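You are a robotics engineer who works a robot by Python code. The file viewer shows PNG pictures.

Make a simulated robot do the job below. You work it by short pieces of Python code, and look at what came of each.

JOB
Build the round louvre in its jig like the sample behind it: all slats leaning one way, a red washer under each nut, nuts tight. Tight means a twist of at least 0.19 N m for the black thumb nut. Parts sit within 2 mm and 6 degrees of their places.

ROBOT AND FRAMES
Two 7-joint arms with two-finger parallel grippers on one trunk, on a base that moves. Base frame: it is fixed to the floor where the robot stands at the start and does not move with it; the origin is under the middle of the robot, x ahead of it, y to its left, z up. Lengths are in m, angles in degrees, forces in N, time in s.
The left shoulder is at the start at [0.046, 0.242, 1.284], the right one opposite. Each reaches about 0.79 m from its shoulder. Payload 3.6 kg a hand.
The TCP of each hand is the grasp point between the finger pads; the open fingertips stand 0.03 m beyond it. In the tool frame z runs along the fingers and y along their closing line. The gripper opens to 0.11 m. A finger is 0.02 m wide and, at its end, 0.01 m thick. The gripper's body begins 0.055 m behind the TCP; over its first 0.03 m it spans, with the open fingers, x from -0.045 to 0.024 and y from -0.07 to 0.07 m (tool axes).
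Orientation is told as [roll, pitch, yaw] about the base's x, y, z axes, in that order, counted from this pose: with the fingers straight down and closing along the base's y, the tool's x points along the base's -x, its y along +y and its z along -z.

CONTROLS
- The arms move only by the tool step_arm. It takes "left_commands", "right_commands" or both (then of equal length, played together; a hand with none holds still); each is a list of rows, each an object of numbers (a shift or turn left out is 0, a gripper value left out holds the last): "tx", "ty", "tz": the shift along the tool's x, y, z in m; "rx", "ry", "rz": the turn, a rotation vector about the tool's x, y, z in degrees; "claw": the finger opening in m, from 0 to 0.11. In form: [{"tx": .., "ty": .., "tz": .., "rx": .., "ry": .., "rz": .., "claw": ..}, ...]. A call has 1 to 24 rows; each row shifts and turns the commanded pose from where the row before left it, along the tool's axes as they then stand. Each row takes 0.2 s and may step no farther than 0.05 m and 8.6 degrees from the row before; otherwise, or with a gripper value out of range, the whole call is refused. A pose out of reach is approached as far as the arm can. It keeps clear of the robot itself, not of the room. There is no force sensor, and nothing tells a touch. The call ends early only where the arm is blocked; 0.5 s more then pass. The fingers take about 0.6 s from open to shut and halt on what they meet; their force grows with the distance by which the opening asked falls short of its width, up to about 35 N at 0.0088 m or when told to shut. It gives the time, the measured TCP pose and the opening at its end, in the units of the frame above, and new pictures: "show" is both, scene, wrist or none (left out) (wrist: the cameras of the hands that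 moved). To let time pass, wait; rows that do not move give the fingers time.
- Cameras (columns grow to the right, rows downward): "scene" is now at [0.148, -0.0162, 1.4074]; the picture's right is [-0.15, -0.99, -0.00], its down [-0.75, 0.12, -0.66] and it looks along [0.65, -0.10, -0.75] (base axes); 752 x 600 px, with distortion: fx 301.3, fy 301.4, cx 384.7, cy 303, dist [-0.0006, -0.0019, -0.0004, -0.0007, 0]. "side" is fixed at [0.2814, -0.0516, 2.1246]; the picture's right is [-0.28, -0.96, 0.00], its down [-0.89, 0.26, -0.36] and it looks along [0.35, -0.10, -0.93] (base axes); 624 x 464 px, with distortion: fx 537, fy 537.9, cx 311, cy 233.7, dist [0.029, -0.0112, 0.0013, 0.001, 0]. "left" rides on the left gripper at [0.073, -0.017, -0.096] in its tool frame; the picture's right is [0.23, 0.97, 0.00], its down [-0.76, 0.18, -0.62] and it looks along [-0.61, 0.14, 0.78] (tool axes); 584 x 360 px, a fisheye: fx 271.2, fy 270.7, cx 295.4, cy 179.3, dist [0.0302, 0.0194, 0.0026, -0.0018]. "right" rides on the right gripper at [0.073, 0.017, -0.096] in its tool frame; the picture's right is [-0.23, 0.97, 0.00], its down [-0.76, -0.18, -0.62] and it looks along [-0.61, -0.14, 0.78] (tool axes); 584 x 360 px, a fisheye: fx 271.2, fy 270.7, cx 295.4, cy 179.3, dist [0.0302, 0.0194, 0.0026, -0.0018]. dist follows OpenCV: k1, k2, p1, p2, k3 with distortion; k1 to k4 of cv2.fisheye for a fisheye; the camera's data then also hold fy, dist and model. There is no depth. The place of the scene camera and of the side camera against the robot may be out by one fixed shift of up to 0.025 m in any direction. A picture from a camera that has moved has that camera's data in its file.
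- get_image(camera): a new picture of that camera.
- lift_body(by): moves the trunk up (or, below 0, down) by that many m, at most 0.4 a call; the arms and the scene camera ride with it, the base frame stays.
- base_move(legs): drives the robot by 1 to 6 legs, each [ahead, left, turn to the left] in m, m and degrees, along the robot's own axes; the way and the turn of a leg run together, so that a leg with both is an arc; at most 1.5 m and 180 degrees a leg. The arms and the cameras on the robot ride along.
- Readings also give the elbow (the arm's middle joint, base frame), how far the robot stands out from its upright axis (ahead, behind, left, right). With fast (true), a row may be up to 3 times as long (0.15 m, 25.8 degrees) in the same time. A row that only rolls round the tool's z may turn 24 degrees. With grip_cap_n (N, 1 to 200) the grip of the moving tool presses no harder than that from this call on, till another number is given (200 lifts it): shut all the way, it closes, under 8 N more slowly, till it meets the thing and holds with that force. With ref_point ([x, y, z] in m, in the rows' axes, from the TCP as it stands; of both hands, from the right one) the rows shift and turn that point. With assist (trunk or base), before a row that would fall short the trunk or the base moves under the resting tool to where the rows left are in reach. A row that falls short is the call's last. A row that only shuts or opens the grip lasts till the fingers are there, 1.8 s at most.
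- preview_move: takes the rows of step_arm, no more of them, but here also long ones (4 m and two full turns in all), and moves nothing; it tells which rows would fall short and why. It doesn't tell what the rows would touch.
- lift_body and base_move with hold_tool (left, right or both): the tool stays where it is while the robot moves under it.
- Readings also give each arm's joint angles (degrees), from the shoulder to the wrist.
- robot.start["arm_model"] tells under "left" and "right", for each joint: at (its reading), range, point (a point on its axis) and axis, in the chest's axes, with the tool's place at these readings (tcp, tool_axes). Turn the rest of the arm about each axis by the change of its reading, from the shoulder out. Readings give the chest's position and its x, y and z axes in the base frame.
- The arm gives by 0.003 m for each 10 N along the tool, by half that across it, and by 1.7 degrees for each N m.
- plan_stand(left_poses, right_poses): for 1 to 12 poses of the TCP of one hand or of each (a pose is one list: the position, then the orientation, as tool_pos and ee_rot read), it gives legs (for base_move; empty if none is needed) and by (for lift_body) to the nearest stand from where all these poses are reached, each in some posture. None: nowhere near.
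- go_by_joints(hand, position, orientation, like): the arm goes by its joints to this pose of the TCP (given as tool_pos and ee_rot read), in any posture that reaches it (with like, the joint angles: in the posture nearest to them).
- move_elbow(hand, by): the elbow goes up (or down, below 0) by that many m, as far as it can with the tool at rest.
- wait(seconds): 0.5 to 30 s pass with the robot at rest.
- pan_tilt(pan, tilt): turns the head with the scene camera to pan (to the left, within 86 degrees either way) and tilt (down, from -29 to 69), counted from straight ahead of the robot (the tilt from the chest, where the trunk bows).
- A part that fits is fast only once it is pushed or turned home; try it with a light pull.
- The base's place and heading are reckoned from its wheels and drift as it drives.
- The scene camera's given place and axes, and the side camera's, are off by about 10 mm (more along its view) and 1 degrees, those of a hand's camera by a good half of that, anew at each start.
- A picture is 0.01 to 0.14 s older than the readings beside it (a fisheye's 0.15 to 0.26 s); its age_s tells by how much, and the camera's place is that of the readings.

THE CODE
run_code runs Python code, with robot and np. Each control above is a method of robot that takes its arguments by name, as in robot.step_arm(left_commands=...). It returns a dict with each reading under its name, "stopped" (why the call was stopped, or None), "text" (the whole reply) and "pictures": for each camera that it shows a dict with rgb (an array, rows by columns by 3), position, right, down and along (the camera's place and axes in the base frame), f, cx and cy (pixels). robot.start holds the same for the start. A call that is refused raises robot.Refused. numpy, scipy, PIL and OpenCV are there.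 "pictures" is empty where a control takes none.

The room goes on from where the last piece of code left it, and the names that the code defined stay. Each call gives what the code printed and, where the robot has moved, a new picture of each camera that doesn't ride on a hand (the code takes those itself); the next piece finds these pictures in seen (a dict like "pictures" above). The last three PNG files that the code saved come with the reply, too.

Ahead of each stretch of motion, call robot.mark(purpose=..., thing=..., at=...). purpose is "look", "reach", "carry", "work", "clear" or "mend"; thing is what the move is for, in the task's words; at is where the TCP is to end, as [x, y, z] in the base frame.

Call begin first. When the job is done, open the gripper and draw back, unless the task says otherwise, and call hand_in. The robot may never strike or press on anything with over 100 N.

Request:
begin()

```text
The code runs in /workdir/runs/start0.
t: 0.0
left_tool_pos: [0.4104, 0.0271, 1.0944]
left_ee_rot: [0.0, 0.0, 0.0]
left_opening: 0.1098
left_joint angles: [104.5, 17.0, -101.7, 102.2, 126.7, -95.4, 112.2]
left_elbow: [0.3484, 0.3084, 1.3348]
right_tool_pos: [0.2677, -0.6444, 1.0932]
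right_ee_rot: [0.0, 0.0, 0.0]
right_opening: 0.1099
right_joint angles: [75.2, 19.5, 77.1, 92.1, 54.0, 140.4, 19.3]
right_elbow: [0.3139, -0.3731, 1.1933]
trunk travel left (down, up): [-0.399, 0.364]
robot x, y, heading: [0.0022, -0.0011, 0.1]
stands out: [0.467, 0.28, 0.364, 0.715]
chest position: [0.0266, -0.0004, 1.285]
chest axes: [[0.9972, 0.0, -0.0741], [0.0, 1.0, 0.0002], [0.0741, -0.0002, 0.9972]]
head pan, tilt: [-8.8, 48.9]
at 0 s; pictures: scene, side
```

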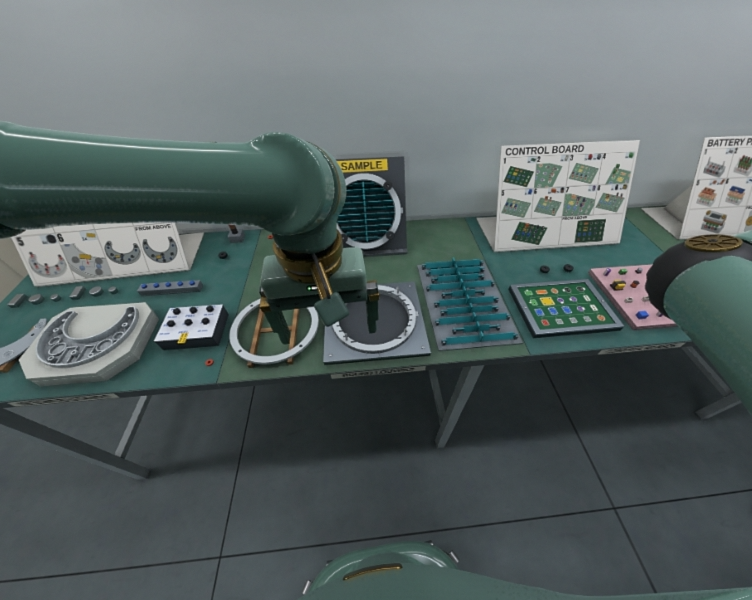

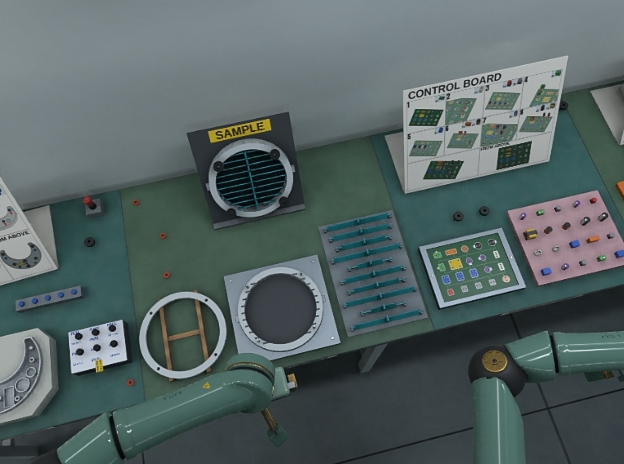

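```python
import numpy as np, cv2, os
from PIL import Image
print(robot.start.keys())
print(robot.start['text'])
print(robot.start['arm_model'])
P=robot.start['pictures']
for k in P:
    print(k,{a:(b if a!='rgb' else b.shape) for a,b in P[k].items()})
def crop(img,x0,y0,x1,y1,s,name):
    im=Image.fromarray(img[y0:y1,x0:x1]).resize(((x1-x0)*s,(y1-y0)*s),Image.BICUBIC); im.save(name)
crop(P['side']['rgb'],120,230,450,400,4,'a.png')
crop(P['side']['rgb'],170,100,330,240,7,'b.png')
crop(P['scene']['rgb'],200,140,540,390,4,'c.png')
print(os.getcwd())
```

```text
dict_keys(['stopped', 'text', 't', 'left_tool_pos', 'left_ee_rot', 'left_opening', 'left_joint angles', 'left_elbow', 'right_tool_pos', 'right_ee_rot', 'right_opening', 'right_joint angles', 'right_elbow', 'trunk travel left (down, up)', 'robot x, y, heading', 'stands out', 'chest position', 'chest axes', 'head pan, tilt', 'pictures', 'arm_model'])
t: 0.0
left_tool_pos: [0.4104, 0.0271, 1.0944]
left_ee_rot: [0.0, 0.0, 0.0]
left_opening: 0.1098
left_joint angles: [104.5, 17.0, -101.7, 102.2, 126.7, -95.4, 112.2]
left_elbow: [0.3484, 0.3084, 1.3348]
right_tool_pos: [0.2677, -0.6444, 1.0932]
right_ee_rot: [0.0, 0.0, 0.0]
right_opening: 0.1099
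right_joint angles: [75.2, 19.5, 77.1, 92.1, 54.0, 140.4, 19.3]
right_elbow: [0.3139, -0.3731, 1.1933]
trunk travel left (down, up): [-0.399, 0.364]
robot x, y, heading: [0.0022, -0.0011, 0.1]
stands out: [0.467, 0.28, 0.364, 0.715]
chest position: [0.0266, -0.0004, 1.285]
chest axes: [[0.9972, 0.0, -0.0741], [0.0, 1.0, 0.0002], [0.0741, -0.0002, 0.9972]]
head pan, tilt: [-8.8, 48.9]
{'left': {'at': [104.53, 17.03, -101.68, 102.17, 126.7, -95.35, 112.23], 'range': [[-66.0, 170.0], [-23.0, 147.0], [-147.0, 147.0], [2.0, 144.0], [-164.0, 164.0], [-164.0, 164.0], [-172.0, 172.0]], 'point': [[0.0194, 0.1739, 0.0002], [0.0194, 0.242, 0.0002], [0.106, 0.2694, 0.0227], [0.3177, 0.306, 0.0715], [0.3577, 0.2186, 0.0618], [0.3824, 0.0272, 0.0282], [0.3865, 0.0272, -0.0267]], 'axis': [[0.0, -1.0, 0.0002], [-0.2513, 0.0002, 0.9679], [-0.9255, -0.2929, -0.2402], [0.1887, 0.1934, -0.9628], [-0.126, 0.9771, 0.1716], [-0.8368, 0.3268, 0.4392], [-0.0744, -0.0003, 0.9972]], 'slides': [False, False, False, False, False, False, False], 'tcp': [0.3965, 0.0273, -0.1613], 'tool_axes': [[-0.9972, -0.0008, -0.0744], [-0.0008, 1.0, 0.0002], [0.0744, 0.0003, -0.9972]]}, 'right': {'at': [75.16, 19.5, 77.14, 92.08, 54.03, 140.38, 19.34], 'range': [[-66.0, 170.0], [-23.0, 147.0], [-147.0, 147.0], [2.0, 144.0], [-164.0, 164.0], [-164.0, 164.0], [-172.0, 172.0]], 'point': [[0.0194, -0.1734, 0.0003], [0.0194, -0.2415, 0.0003], [0.1047, -0.2727, -0.0223], [0.2962, -0.3724, -0.0662], [0.2957, -0.4666, -0.0446], [0.2388, -0.6441, 0.0155], [0.2429, -0.6441, -0.0393]], 'axis': [[0.0, -1.0, 0.0002], [-0.2557, -0.0002, -0.9668], [0.9113, -0.3338, -0.241], [-0.3211, -0.21, -0.9235], [-0.2906, -0.9062, 0.3072], [0.323, -0.8173, -0.4772], [0.0741, -0.0004, -0.9973]], 'slides': [False, False, False, False, False,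 False, False], 'tcp': [0.2529, -0.6442, -0.1739], 'tool_axes': [[-0.9973, 0.0, -0.0741], [0.0, 1.0, -0.0004], [0.0741, -0.0004, -0.9973]]}}
scene {'position': array([ 0.148 , -0.0162,  1.4074]), 'right': array([-1.529e-01, -9.882e-01, -1.000e-04]), 'down': array([-0.7452,  0.1154, -0.6567]), 'along': array([ 0.649 , -0.1003, -0.7541]), 'f': 301.3, 'cx': 384.7, 'cy': 303.0, 'fy': 301.4, 'dist': array([-0.0006, -0.0019, -0.0004, -0.0007,  0.    ]), 'model': 'radial', 'age_s': 0.027, 'rgb': (600, 752, 3)}
right {'position': array([ 0.194 , -0.6264,  1.1887]), 'right': array([ 2.264e-01,  9.741e-01, -9.000e-04]), 'down': array([ 0.7614, -0.1764,  0.6238]), 'along': array([ 0.6075, -0.1419, -0.7816]), 'f': 271.2, 'cx': 295.4, 'cy': 179.3, 'fy': 270.7, 'dist': array([ 0.0302,  0.0194,  0.0026, -0.0018]), 'model': 'fisheye', 'age_s': 0.212, 'rgb': (360, 584, 3)}
left {'position': array([0.3388, 0.0097, 1.1908]), 'right': array([-0.2279,  0.9737,  0.002 ]), 'down': array([0.7617, 0.177 , 0.6234]), 'along': array([ 0.6066,  0.1436, -0.782 ]), 'f': 271.2, 'cx': 295.4, 'cy': 179.3, 'fy': 270.7, 'dist': array([ 0.0302,  0.0194,  0.0026, -0.0018]), 'model': 'fisheye', 'age_s': 0.219, 'rgb': (360, 584, 3)}
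side {'position': array([ 0.2814, -0.0516,  2.1246]), 'right': array([-0.2822, -0.9594,  0.    ]), 'down': array([-0.8934,  0.2628, -0.3645]), 'along': array([ 0.3497, -0.1029, -0.9312]), 'f': 537.0, 'cx': 311.0, 'cy': 233.7, 'fy': 537.9, 'dist': array([ 0.029 , -0.0112,  0.0013,  0.001 ,  0.    ]), 'model': 'radial', 'age_s': 0.019, 'rgb': (464, 624, 3)}
/workdir/runs/start0
at 0 s; pictures: a.png, b.png, c.png
```

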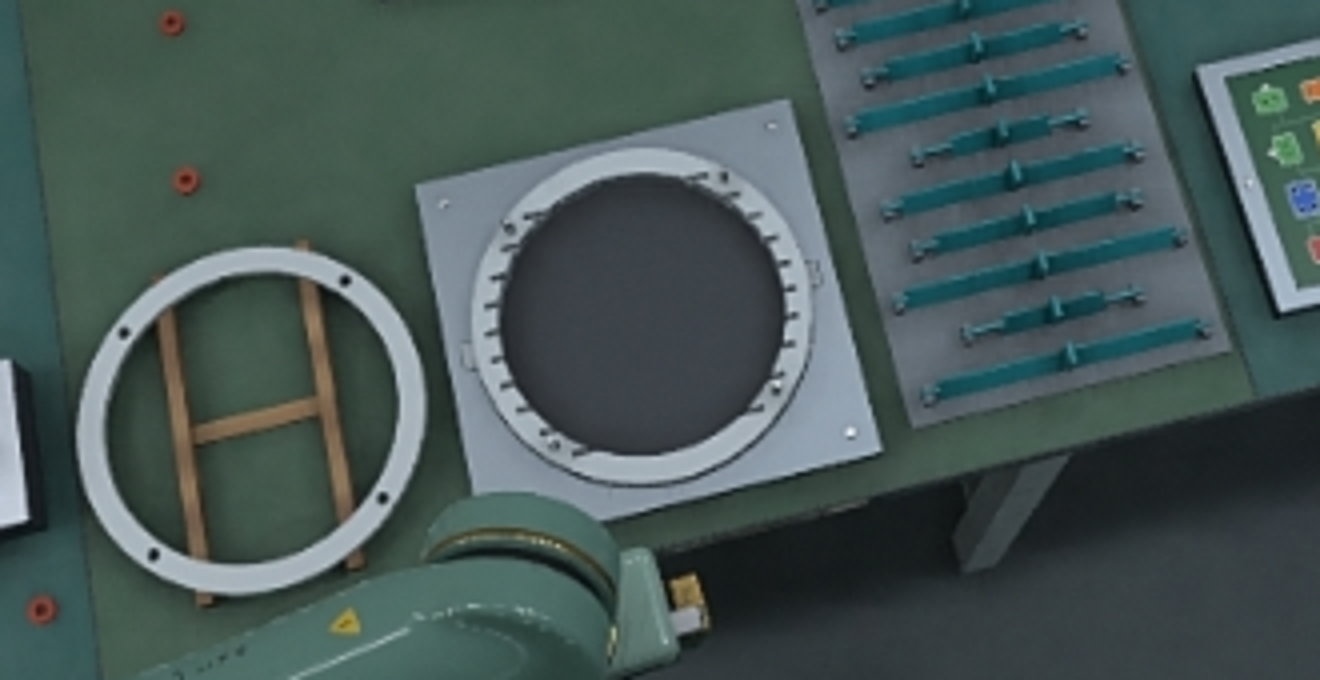

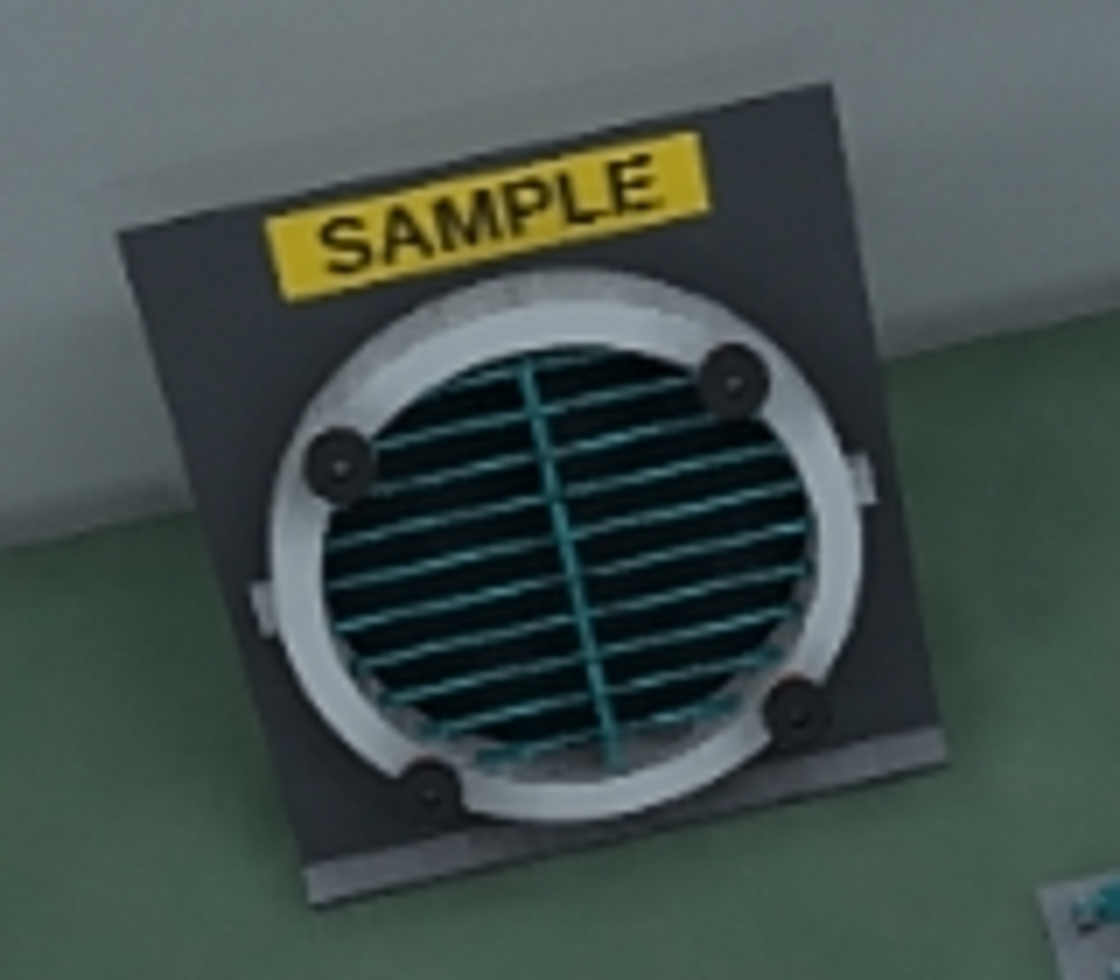

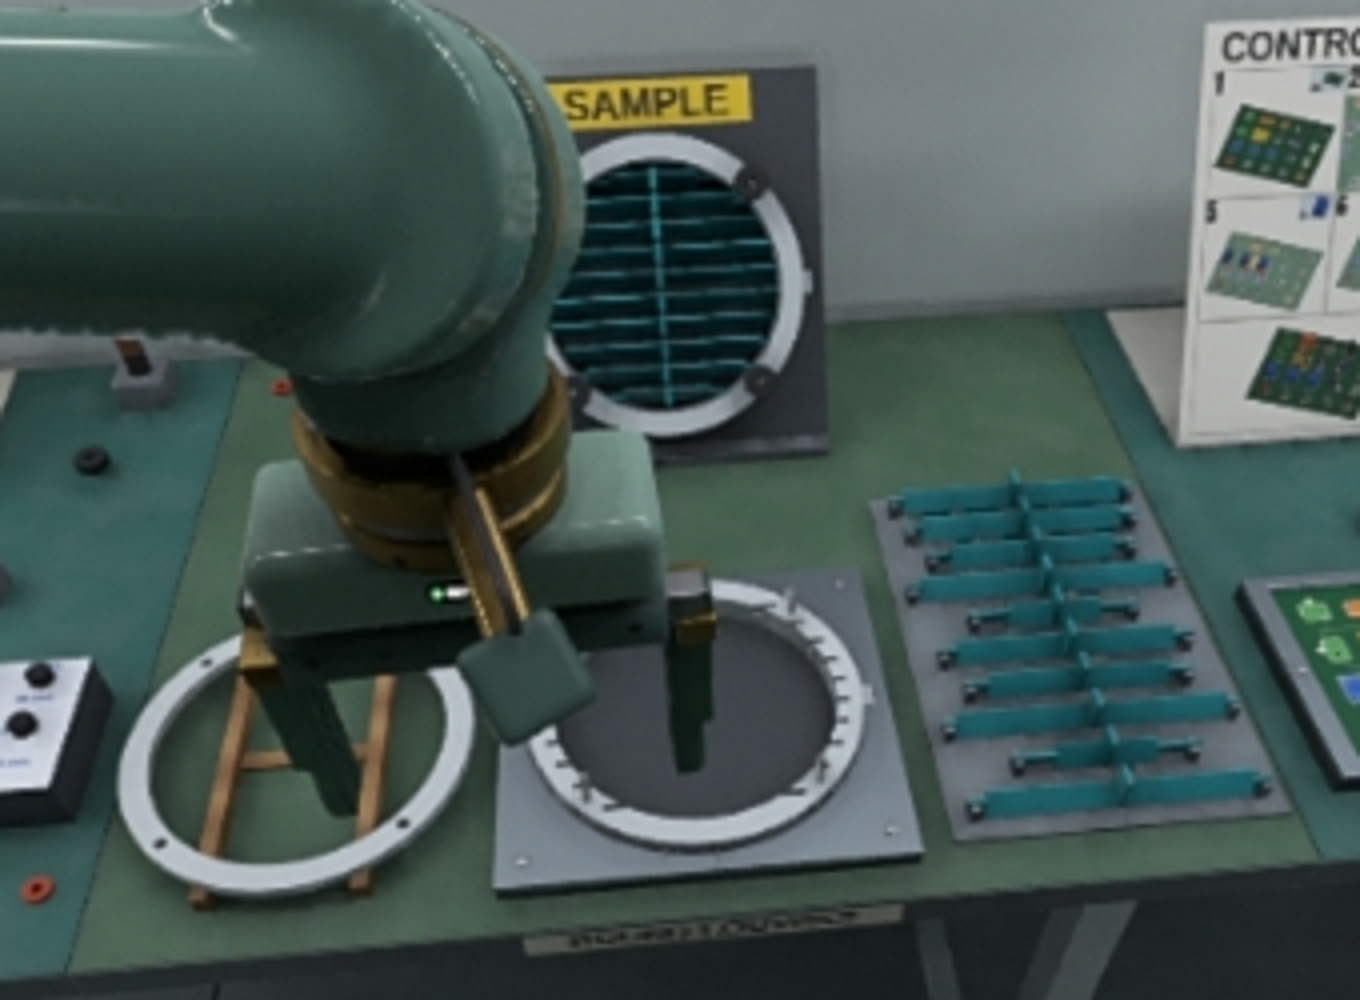

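```python
def up(img,s,name):
    Image.fromarray(img).resize((int(img.shape[1]*s),int(img.shape[0]*s)),Image.BICUBIC).save(name)
def getavg(cam,n=6):
    ims=[];p=None
    for i in range(n):
        r=robot.get_image(camera=cam); p=r['pictures'][cam]; ims.append(p['rgb'].astype(np.float32))
    p=dict(p); p['rgb']=np.clip(np.mean(ims,0)+.5,0,255).astype(np.uint8); p['std']=np.std(ims,0).mean()
    return p,r
L0,r=getavg('left'); print(L0['std'],r['text'])
S0,r=getavg('side'); print(S0['std'])
C0,r=getavg('scene'); print(C0['std'],r['t'])
up(L0['rgb'],2.5,'a.png'); up(S0['rgb'],2.5,'b.png'); up(P['right']['rgb'],2,'c.png')
```

```text
2.9967046 taken
0.6626698
Traceback (most recent call last):
  File "code2", line 12, in <module>
    C0,r=getavg('scene'); print(C0['std'],r['t'])
                                          ~^^^^^
KeyError: 't'
at 0 s; pictures: none, as the robot has not moved
```

```python
up(L0['rgb'],2.5,'a.png'); up(S0['rgb'],2.5,'b.png'); up(P['right']['rgb'],2,'c.png')
```

```text
at 0 s; pictures: a.png, b.png, c.png
```

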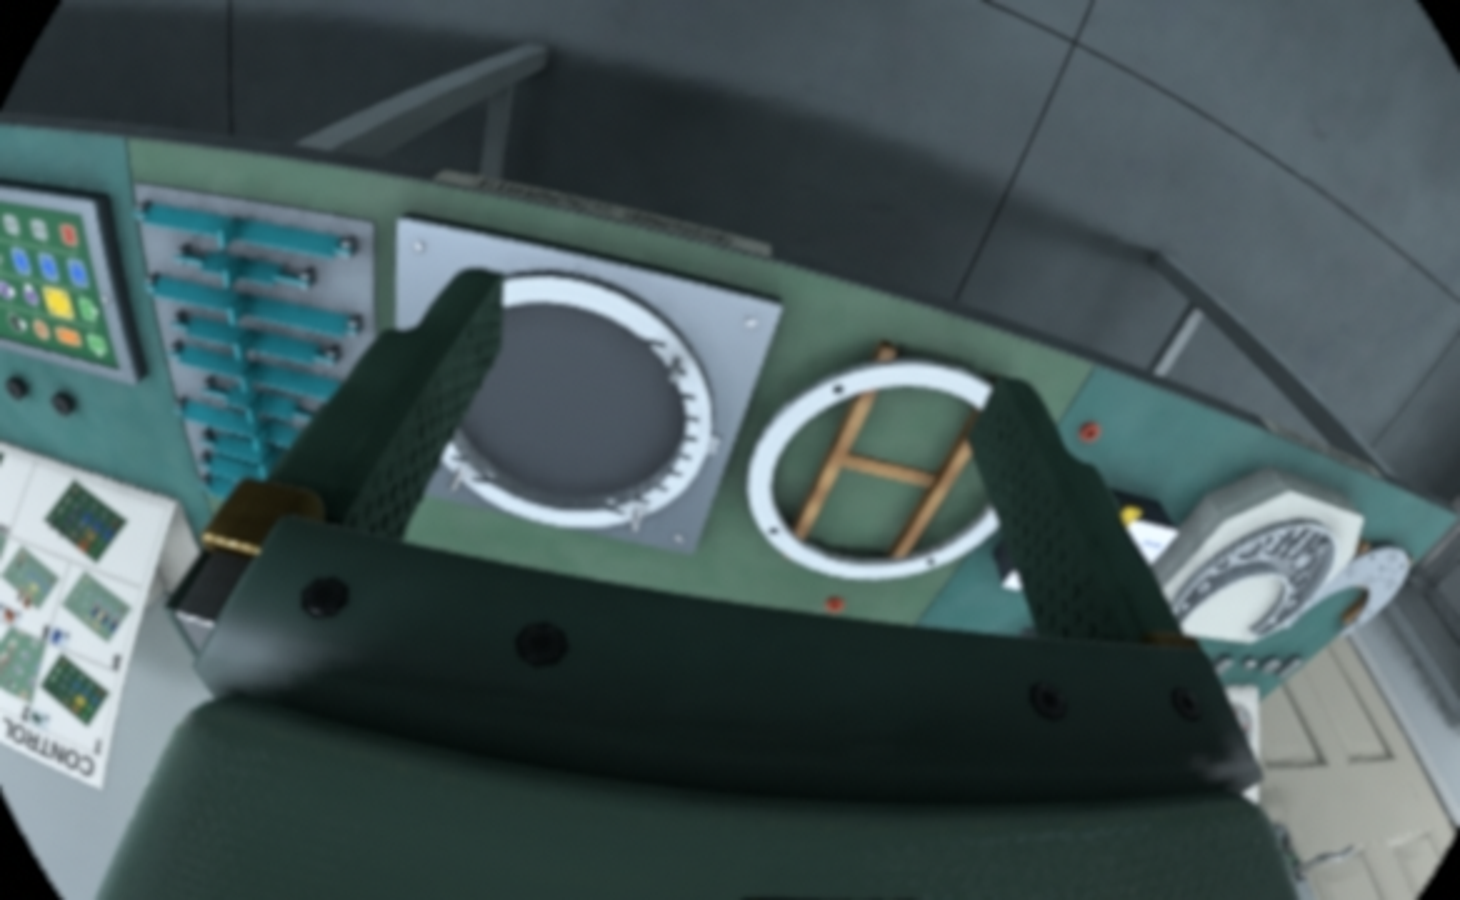

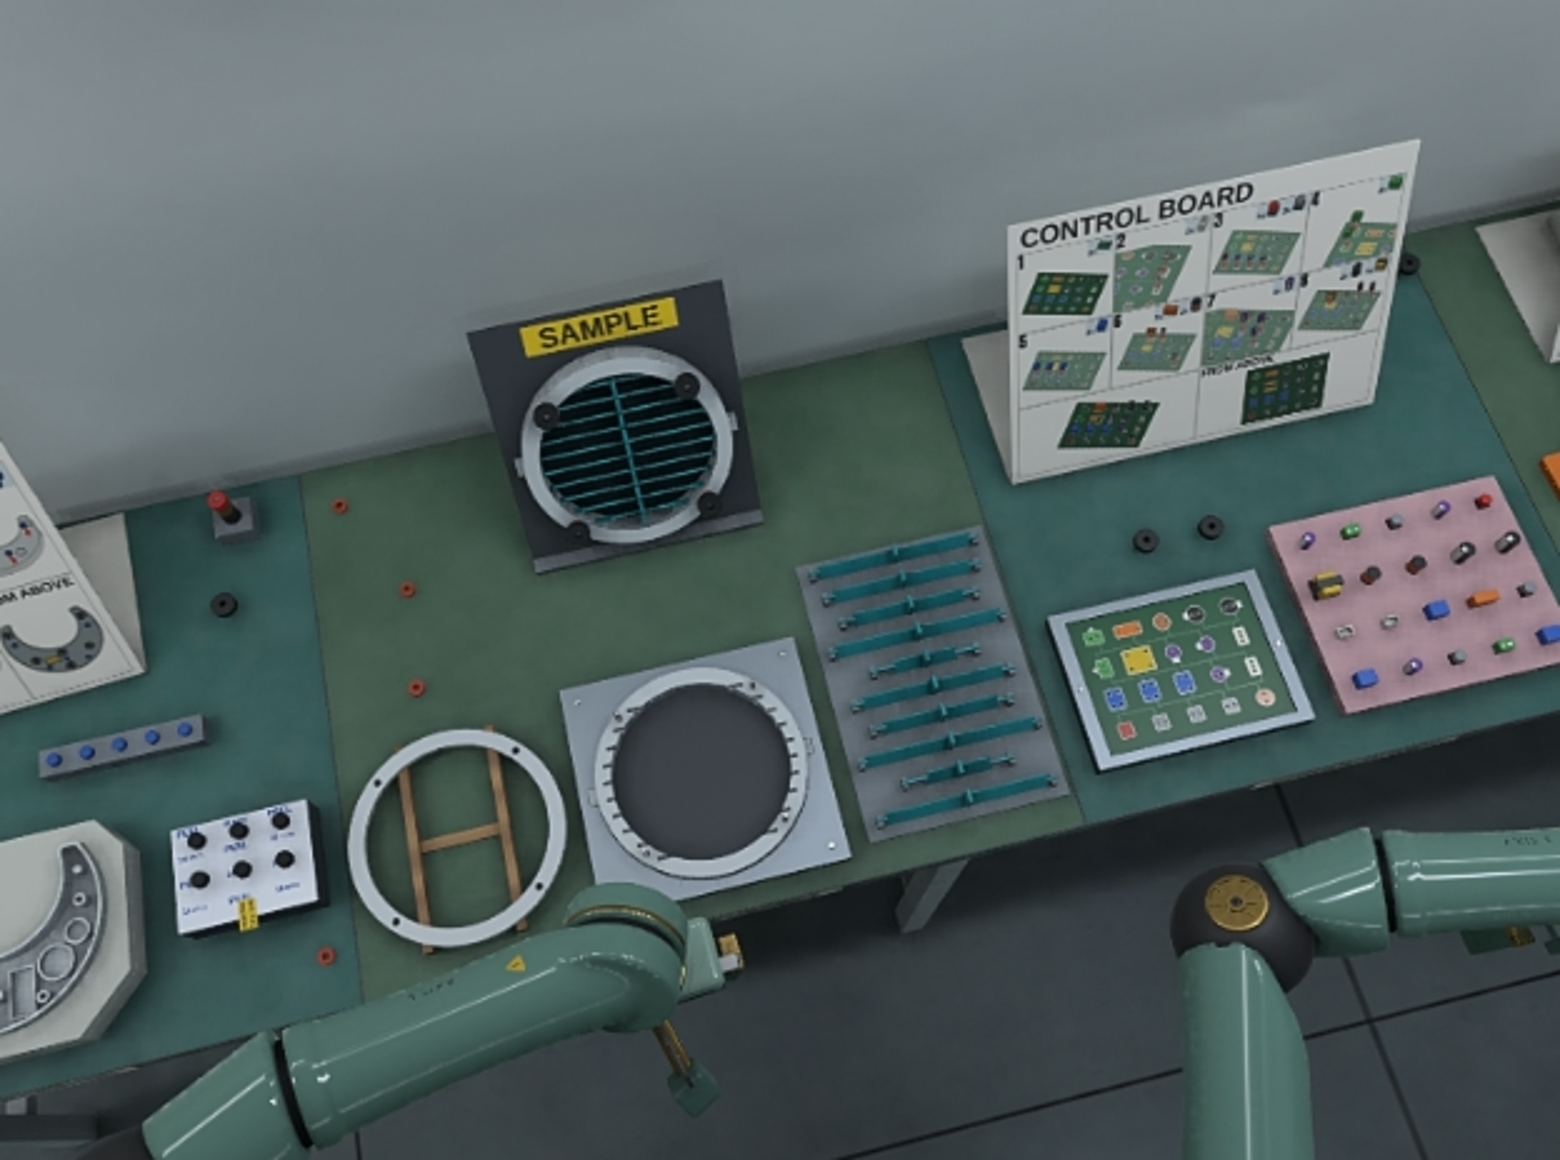

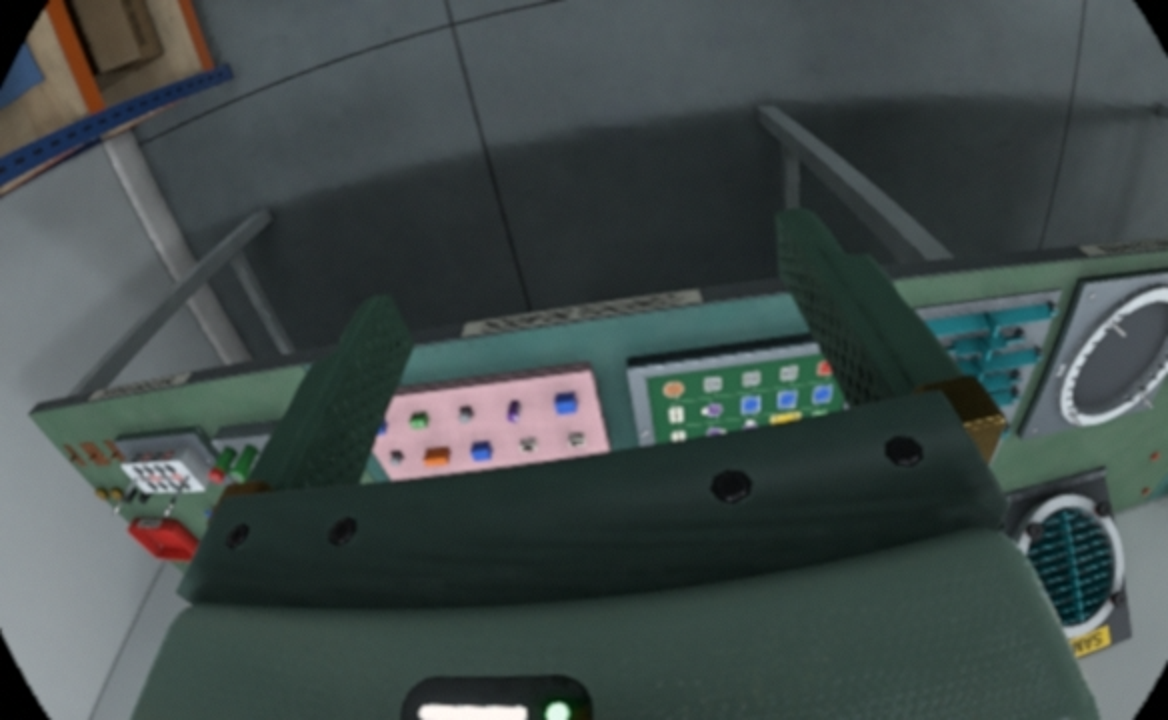

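```python
from scipy.spatial.transform import Rotation as Rot
from scipy.optimize import least_squares
def camR(p):
    R=np.array([p['right'],p['down'],p['along']],float).T
    u,s,vt=np.linalg.svd(R); return u@vt
def Kmat(p): return np.array([[p['f'],0,p['cx']],[0,p.get('fy',p['f']),p['cy']],[0,0,1.]])
def proj(p,X):
    X=np.atleast_2d(np.array(X,float)); Xc=(X-np.array(p['position']))@camR(p)
    d=np.array(p['dist'],float)
    if p['model']=='fisheye':
        r=np.hypot(Xc[:,0],Xc[:,1]); th=np.arctan2(r,Xc[:,2])
        td=th*(1+d[0]*th**2+d[1]*th**4+d[2]*th**6+d[3]*th**8)
        s=td/np.maximum(r,1e-12); x=Xc[:,0]*s; y=Xc[:,1]*s
    else:
        x0=Xc[:,0]/Xc[:,2]; y0=Xc[:,1]/Xc[:,2]; r2=x0*x0+y0*y0
        k=1+d[0]*r2+d[1]*r2**2+d[4]*r2**3
        x=x0*k+2*d[2]*x0*y0+d[3]*(r2+2*x0*x0); y=y0*k+d[2]*(r2+2*y0*y0)+2*d[3]*x0*y0
    return np.stack([p['f']*x+p['cx'],p['fy']*y+p['cy']],1)
def ray(p,uv):
    uv=np.atleast_2d(np.array(uv,float)); d=np.array(p['dist'],float)
    if p['model']=='fisheye':
        x=(uv[:,0]-p['cx'])/p['f']; y=(uv[:,1]-p['cy'])/p['fy']; td=np.hypot(x,y); th=td.copy()
        for i in range(30): th=td/(1+d[0]*th**2+d[1]*th**4+d[2]*th**6+d[3]*th**8)
        s=np.sin(th)/np.maximum(td,1e-12); v=np.stack([x*s,y*s,np.cos(th)],1)
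    else:
        n=cv2.undistortPoints(uv.reshape(-1,1,2),Kmat(p),d).reshape(-1,2); v=np.c_[n,np.ones(len(n))]
        v/=np.linalg.norm(v,axis=1)[:,None]
    return v@camR(p).T
def onz(p,uv,z):
    v=ray(p,uv); o=np.array(p['position']); t=(z-o[2])/v[:,2]; return o+v*t[:,None]
def tri(obs):
    A=np.zeros((3,3));b=np.zeros(3)
    for p,uv in obs:
        v=ray(p,uv)[0]; M=np.eye(3)-np.outer(v,v); A+=M; b+=M@np.array(p['position'])
    X=np.linalg.solve(A,b); return X,[np.round(proj(p,X)[0]-np.array(uv),1) for p,uv in obs]
np.set_printoptions(precision=4,suppress=True,linewidth=160)
from PIL import ImageDraw
def cropg(img,x0,y0,x1,y1,s,name=None,step=10,pts=None,gain=1.0,gamma=1.0):
    a=img[y0:y1,x0:x1].astype(np.float32)/255
    a=np.clip((a**gamma)*gain,0,1)
    im=Image.fromarray((a*255).astype(np.uint8)).resize((int(a.shape[1]*s),int(a.shape[0]*s)),Image.BICUBIC)
    d=ImageDraw.Draw(im)
    if step:
        for x in range((x0//step+1)*step,x1,step):
            X=(x-x0+.5)*s; d.line([X,0,X,6],fill=(255,255,0)); d.text((X+2,6),str(x),fill=(255,255,0))
        for y in range((y0//step+1)*step,y1,step):
            Y=(y-y0+.5)*s; d.line([0,Y,6,Y],fill=(255,255,0)); d.text((8,Y-4),str(y),fill=(255,255,0))
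    if pts is not None:
        for q in np.atleast_2d(pts):
            X=(q[0]-x0+.5)*s;Y=(q[1]-y0+.5)*s; d.ellipse([X-1.5,Y-1.5,X+1.5,Y+1.5],fill=(255,0,255))
    if name: im.save(name)
    return im
def U(x,y,s,x0=0,y0=0): return (x/s-.5+x0,y/s-.5+y0)
# features: side (crop a earlier: 120,230,x4), scene (200,140,x4), left (x2.5)
f={
'bolt_nl':[(C0,U(521,861,4,200,140)),(L0,U(751,322,2.5))],
'bolt_nr':[(C0,U(892,831,4,200,140)),(L0,U(419,245,2.5)),(S0,U(851,433,4,120,230))],
'bolt_fr':[(C0,U(839,583,4,200,140)),(S0,U(771,126,4,120,230))],
'bolt_fl':[(L0,U(679,538,2.5)),(S0,U(444,204,4,120,230))],
'wash_near':[(C0,U(37,889,4,200,140)),(L0,U(1089,431,2.5)),(S0,U(42,610,4,120,230))],
'hole_nl':[(C0,U(160,843,4,200,140)),(S0,U(153,555,4,120,230))],
'hole_nr':[(C0,U(403,823,4,200,140)),(L0,U(838,389,2.5)),(S0,U(382,498,4,120,230))],
'hole_fl':[(C0,U(206,663,4,200,140)),(L0,U(931,561,2.5)),(S0,U(124,332,4,120,230))],
'hole_fr':[(L0,U(773,530,2.5)),(S0,U(345,281,4,120,230))],
'nutL':[(C0,U(92,460,4,200,140)),(S0,U(224,604,2.5))],
'nutR1':[(C0,(544,268.5)),(S0,U(1145,540,2.5)),(L0,U(64,402,2.5))],
'nutR2':[(C0,(568,267)),(S0,U(1210,526,2.5)),(L0,U(17,386,2.5))],
}
for k,o in f.items(): print(k,*tri(o))
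cropg(S0['rgb'],520,60,624,150,10,'a.png',gamma=.7)
cropg(S0['rgb'],310,200,440,345,9,'b.png',gamma=.8)
cropg(C0['rgb'],405,245,535,360,10,'c.png',gamma=.8)
```

```text
bolt_nl [0.5402 0.0602 0.791 ] [array([-2.4, -0.4]), array([-3. , -1.6])]
bolt_nr [ 0.5082 -0.16    0.8163] [array([0. , 0.5]), array([-5.5, -6. ]), array([-4.8, -2.8])]
bolt_fr [ 0.6968 -0.1723  0.8292] [array([1.7, 0.1]), array([-1.8,  0.1])]
bolt_fl [0.6989 0.0409 0.8445] [array([-4.2, -0.6]), array([-3.1,  1. ])]
wash_near [0.5329 0.3082 0.8401] [array([-1.4, -1.2]), array([ 1.1, -2.9]), array([ 1. , -1.6])]
hole_nl [0.5404 0.2404 0.8516] [array([-0.6,  0.2]), array([ 0.5, -0.4])]
hole_nr [0.5304 0.1093 0.8649] [array([-0.9, -2.1]), array([-2.5, -3.4]), array([-1.2,  0.8])]
hole_fl [0.6725 0.2352 0.8518] [array([-1.2, -1. ]), array([-1.4, -1.2]), array([-0.1,  0.5])]
hole_fr [0.664  0.1053 0.8568] [array([-2.8,  0. ]), array([-1.8,  1. ])]
nutL [0.9124 0.3569 0.8246] [array([-0.8,  0.2]), array([ 0.8, -0.5])]
nutR1 [ 0.731  -0.5852  0.7955] [array([-0.5,  1.5]), array([-3.5, -3.1]), array([-3.7, -2.6])]
nutR2 [ 0.727  -0.6603  0.7938] [array([-0.8,  1.7]), array([-3.1, -3.1]), array([-3.5, -2.3])]
at 0 s; pictures: a.png, b.png, c.png
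```

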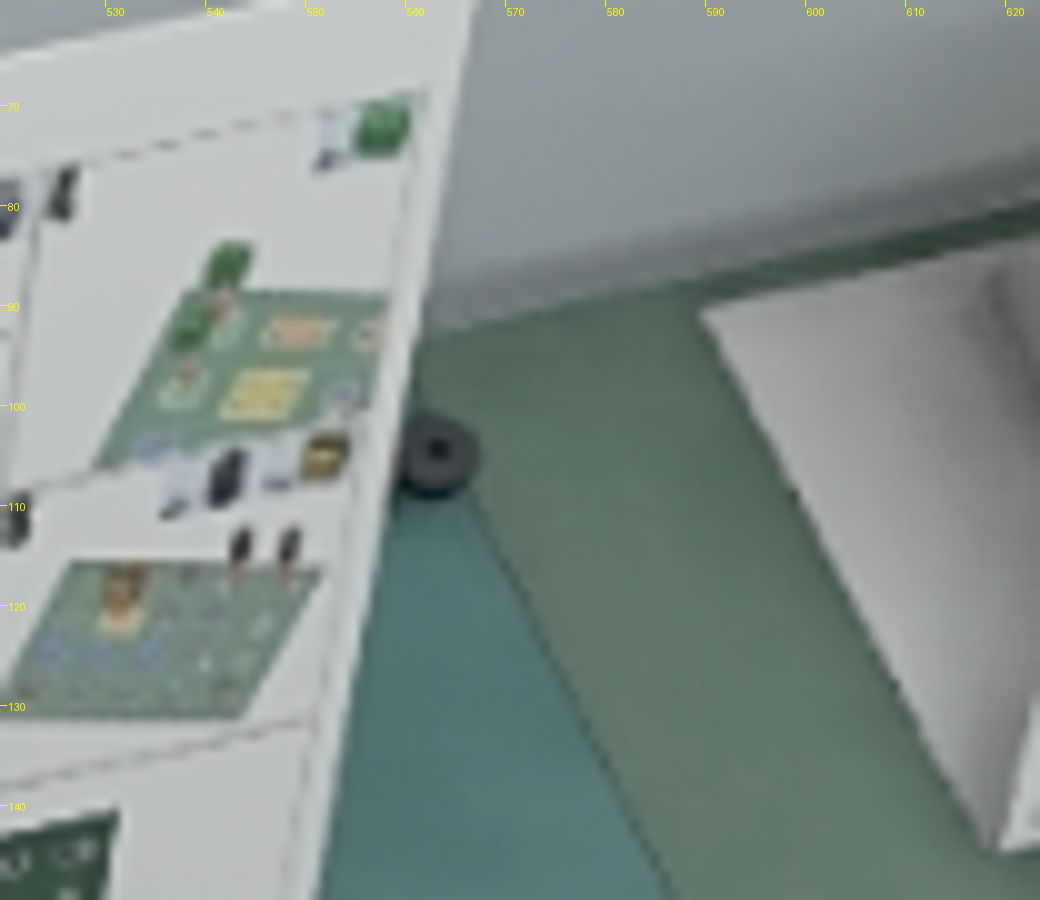

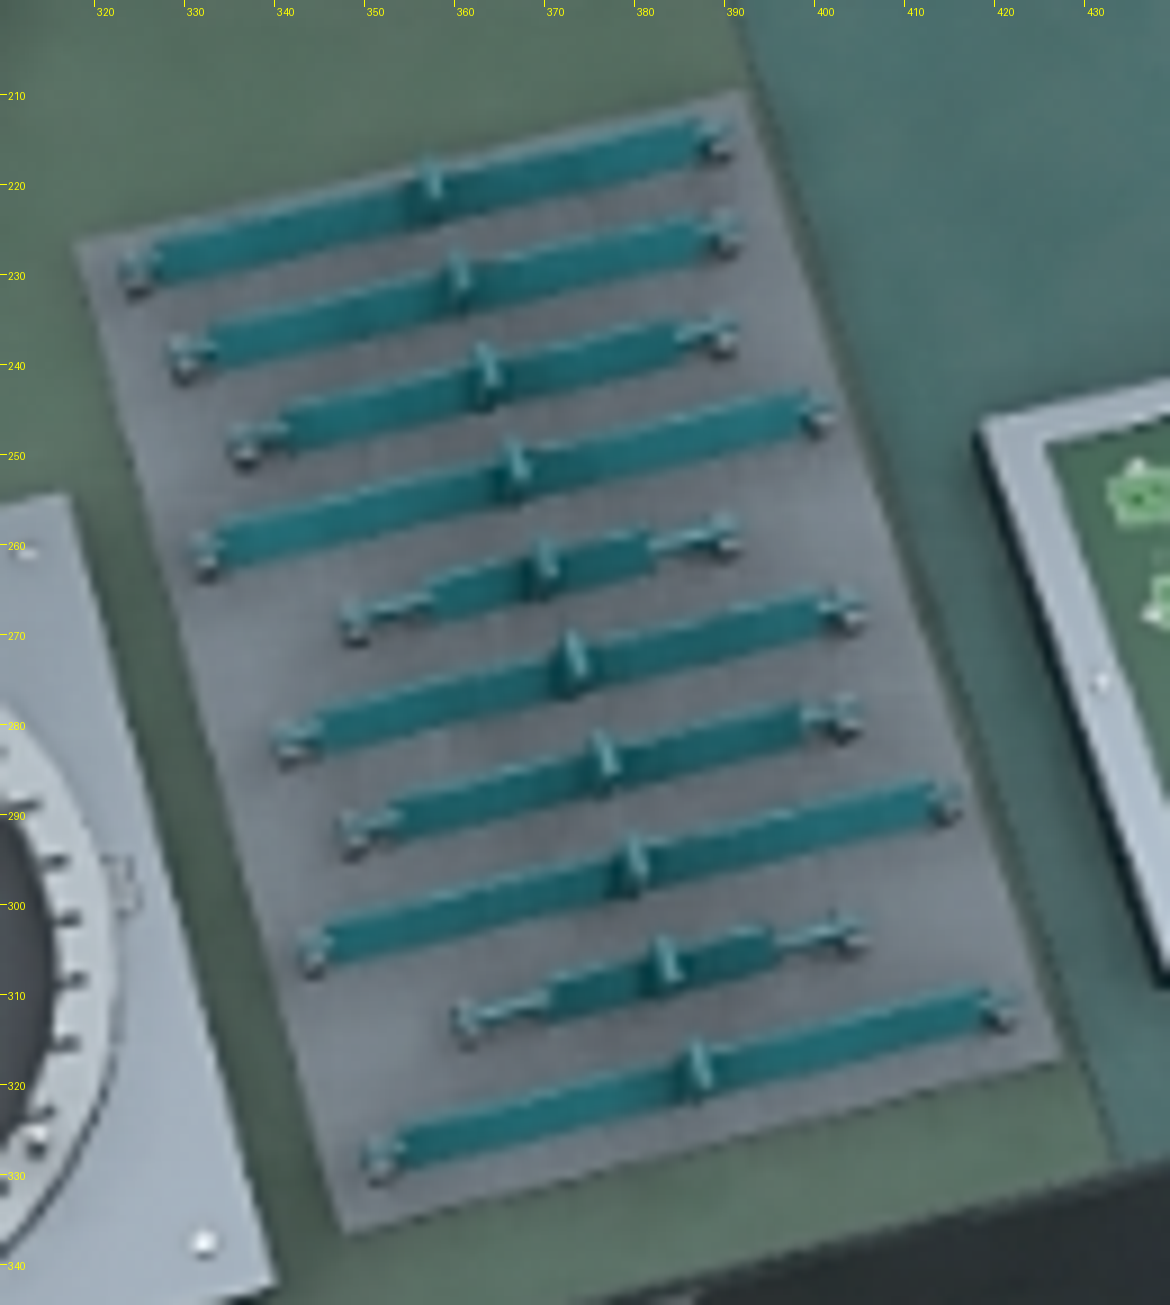

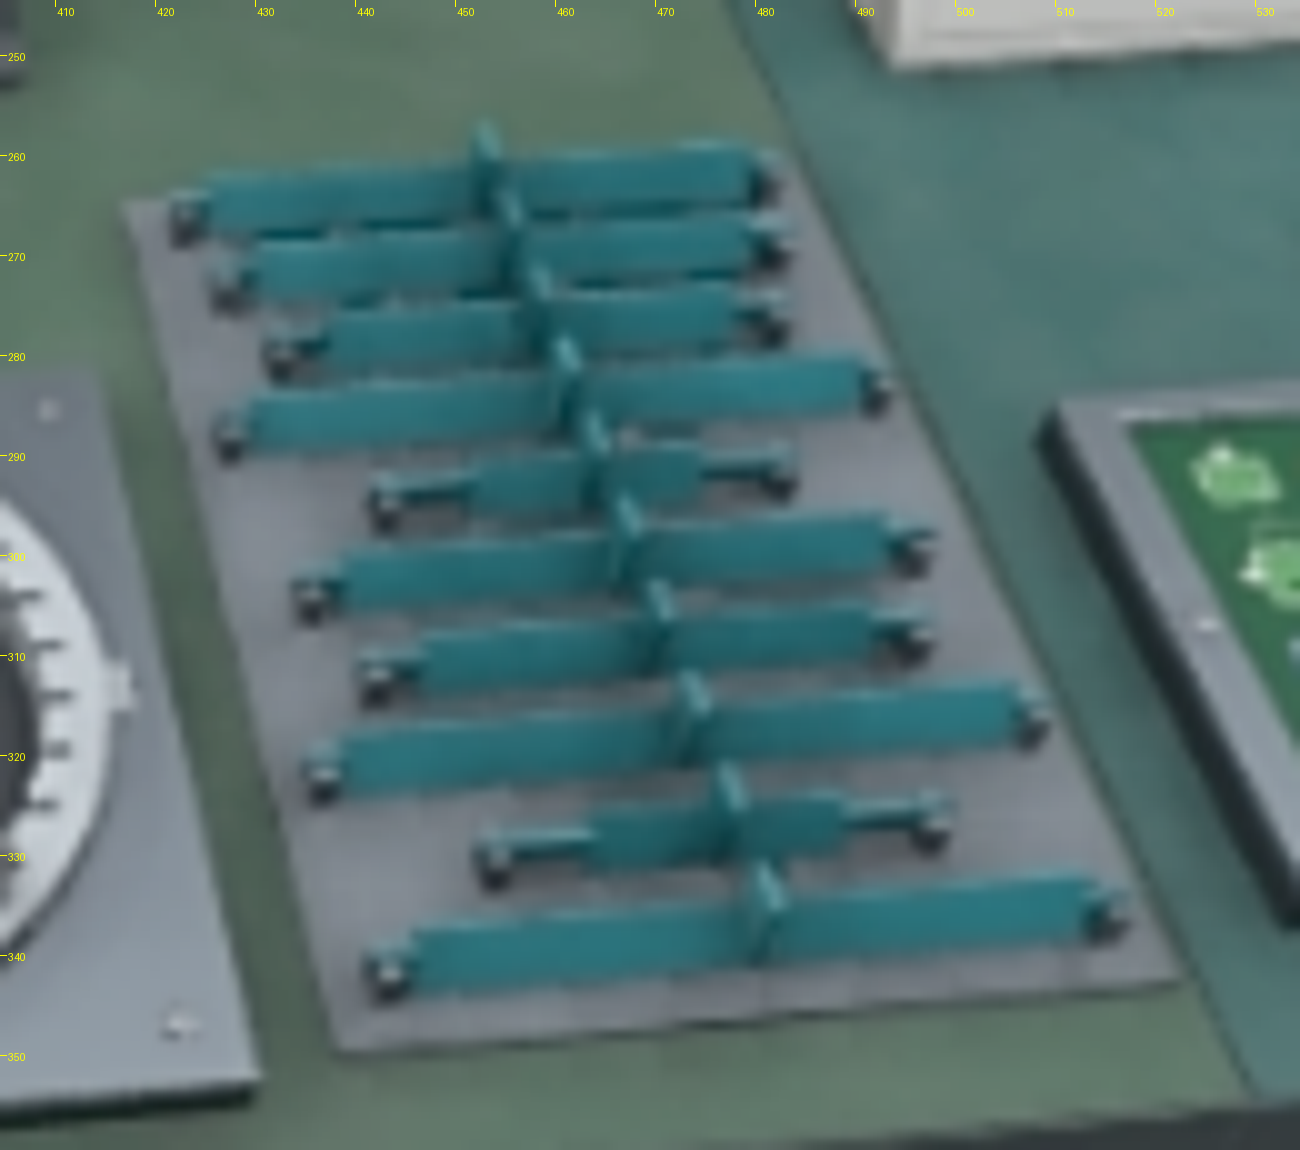

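```python
cropg(S0['rgb'],218,250,345,365,10,'a.png',gamma=1.0)
cropg(C0['rgb'],330,150,415,260,11,'b.png',gamma=.6)
R0,r=getavg('right')
cropg(R0['rgb'],480,125,584,340,6,'c.png',gamma=.7)
print(robot.plan_stand(right_poses=[[0.8,-0.3,0.87,0,0,0],[0.53,-0.3,0.87,0,0,0],[0.69,-0.06,0.87,0,0,0],[0.53,-0.06,0.87,0,0,0]]))
print(onz(S0,(563,105),0.83))
```

```text
{'stopped': None, 'text': 'legs: [[0.3, 0.0, 0.0], [0.0, 0.0, 15.0]]\nby: 0.0', 'legs': [[0.3, 0.0, 0.0], [0.0, 0.0, 15.0]], 'by': 0.0, 'pictures': {}}
[[ 0.9418 -0.9898  0.83  ]]
at 0 s; pictures: scene, side, a.png, b.png, c.png
```

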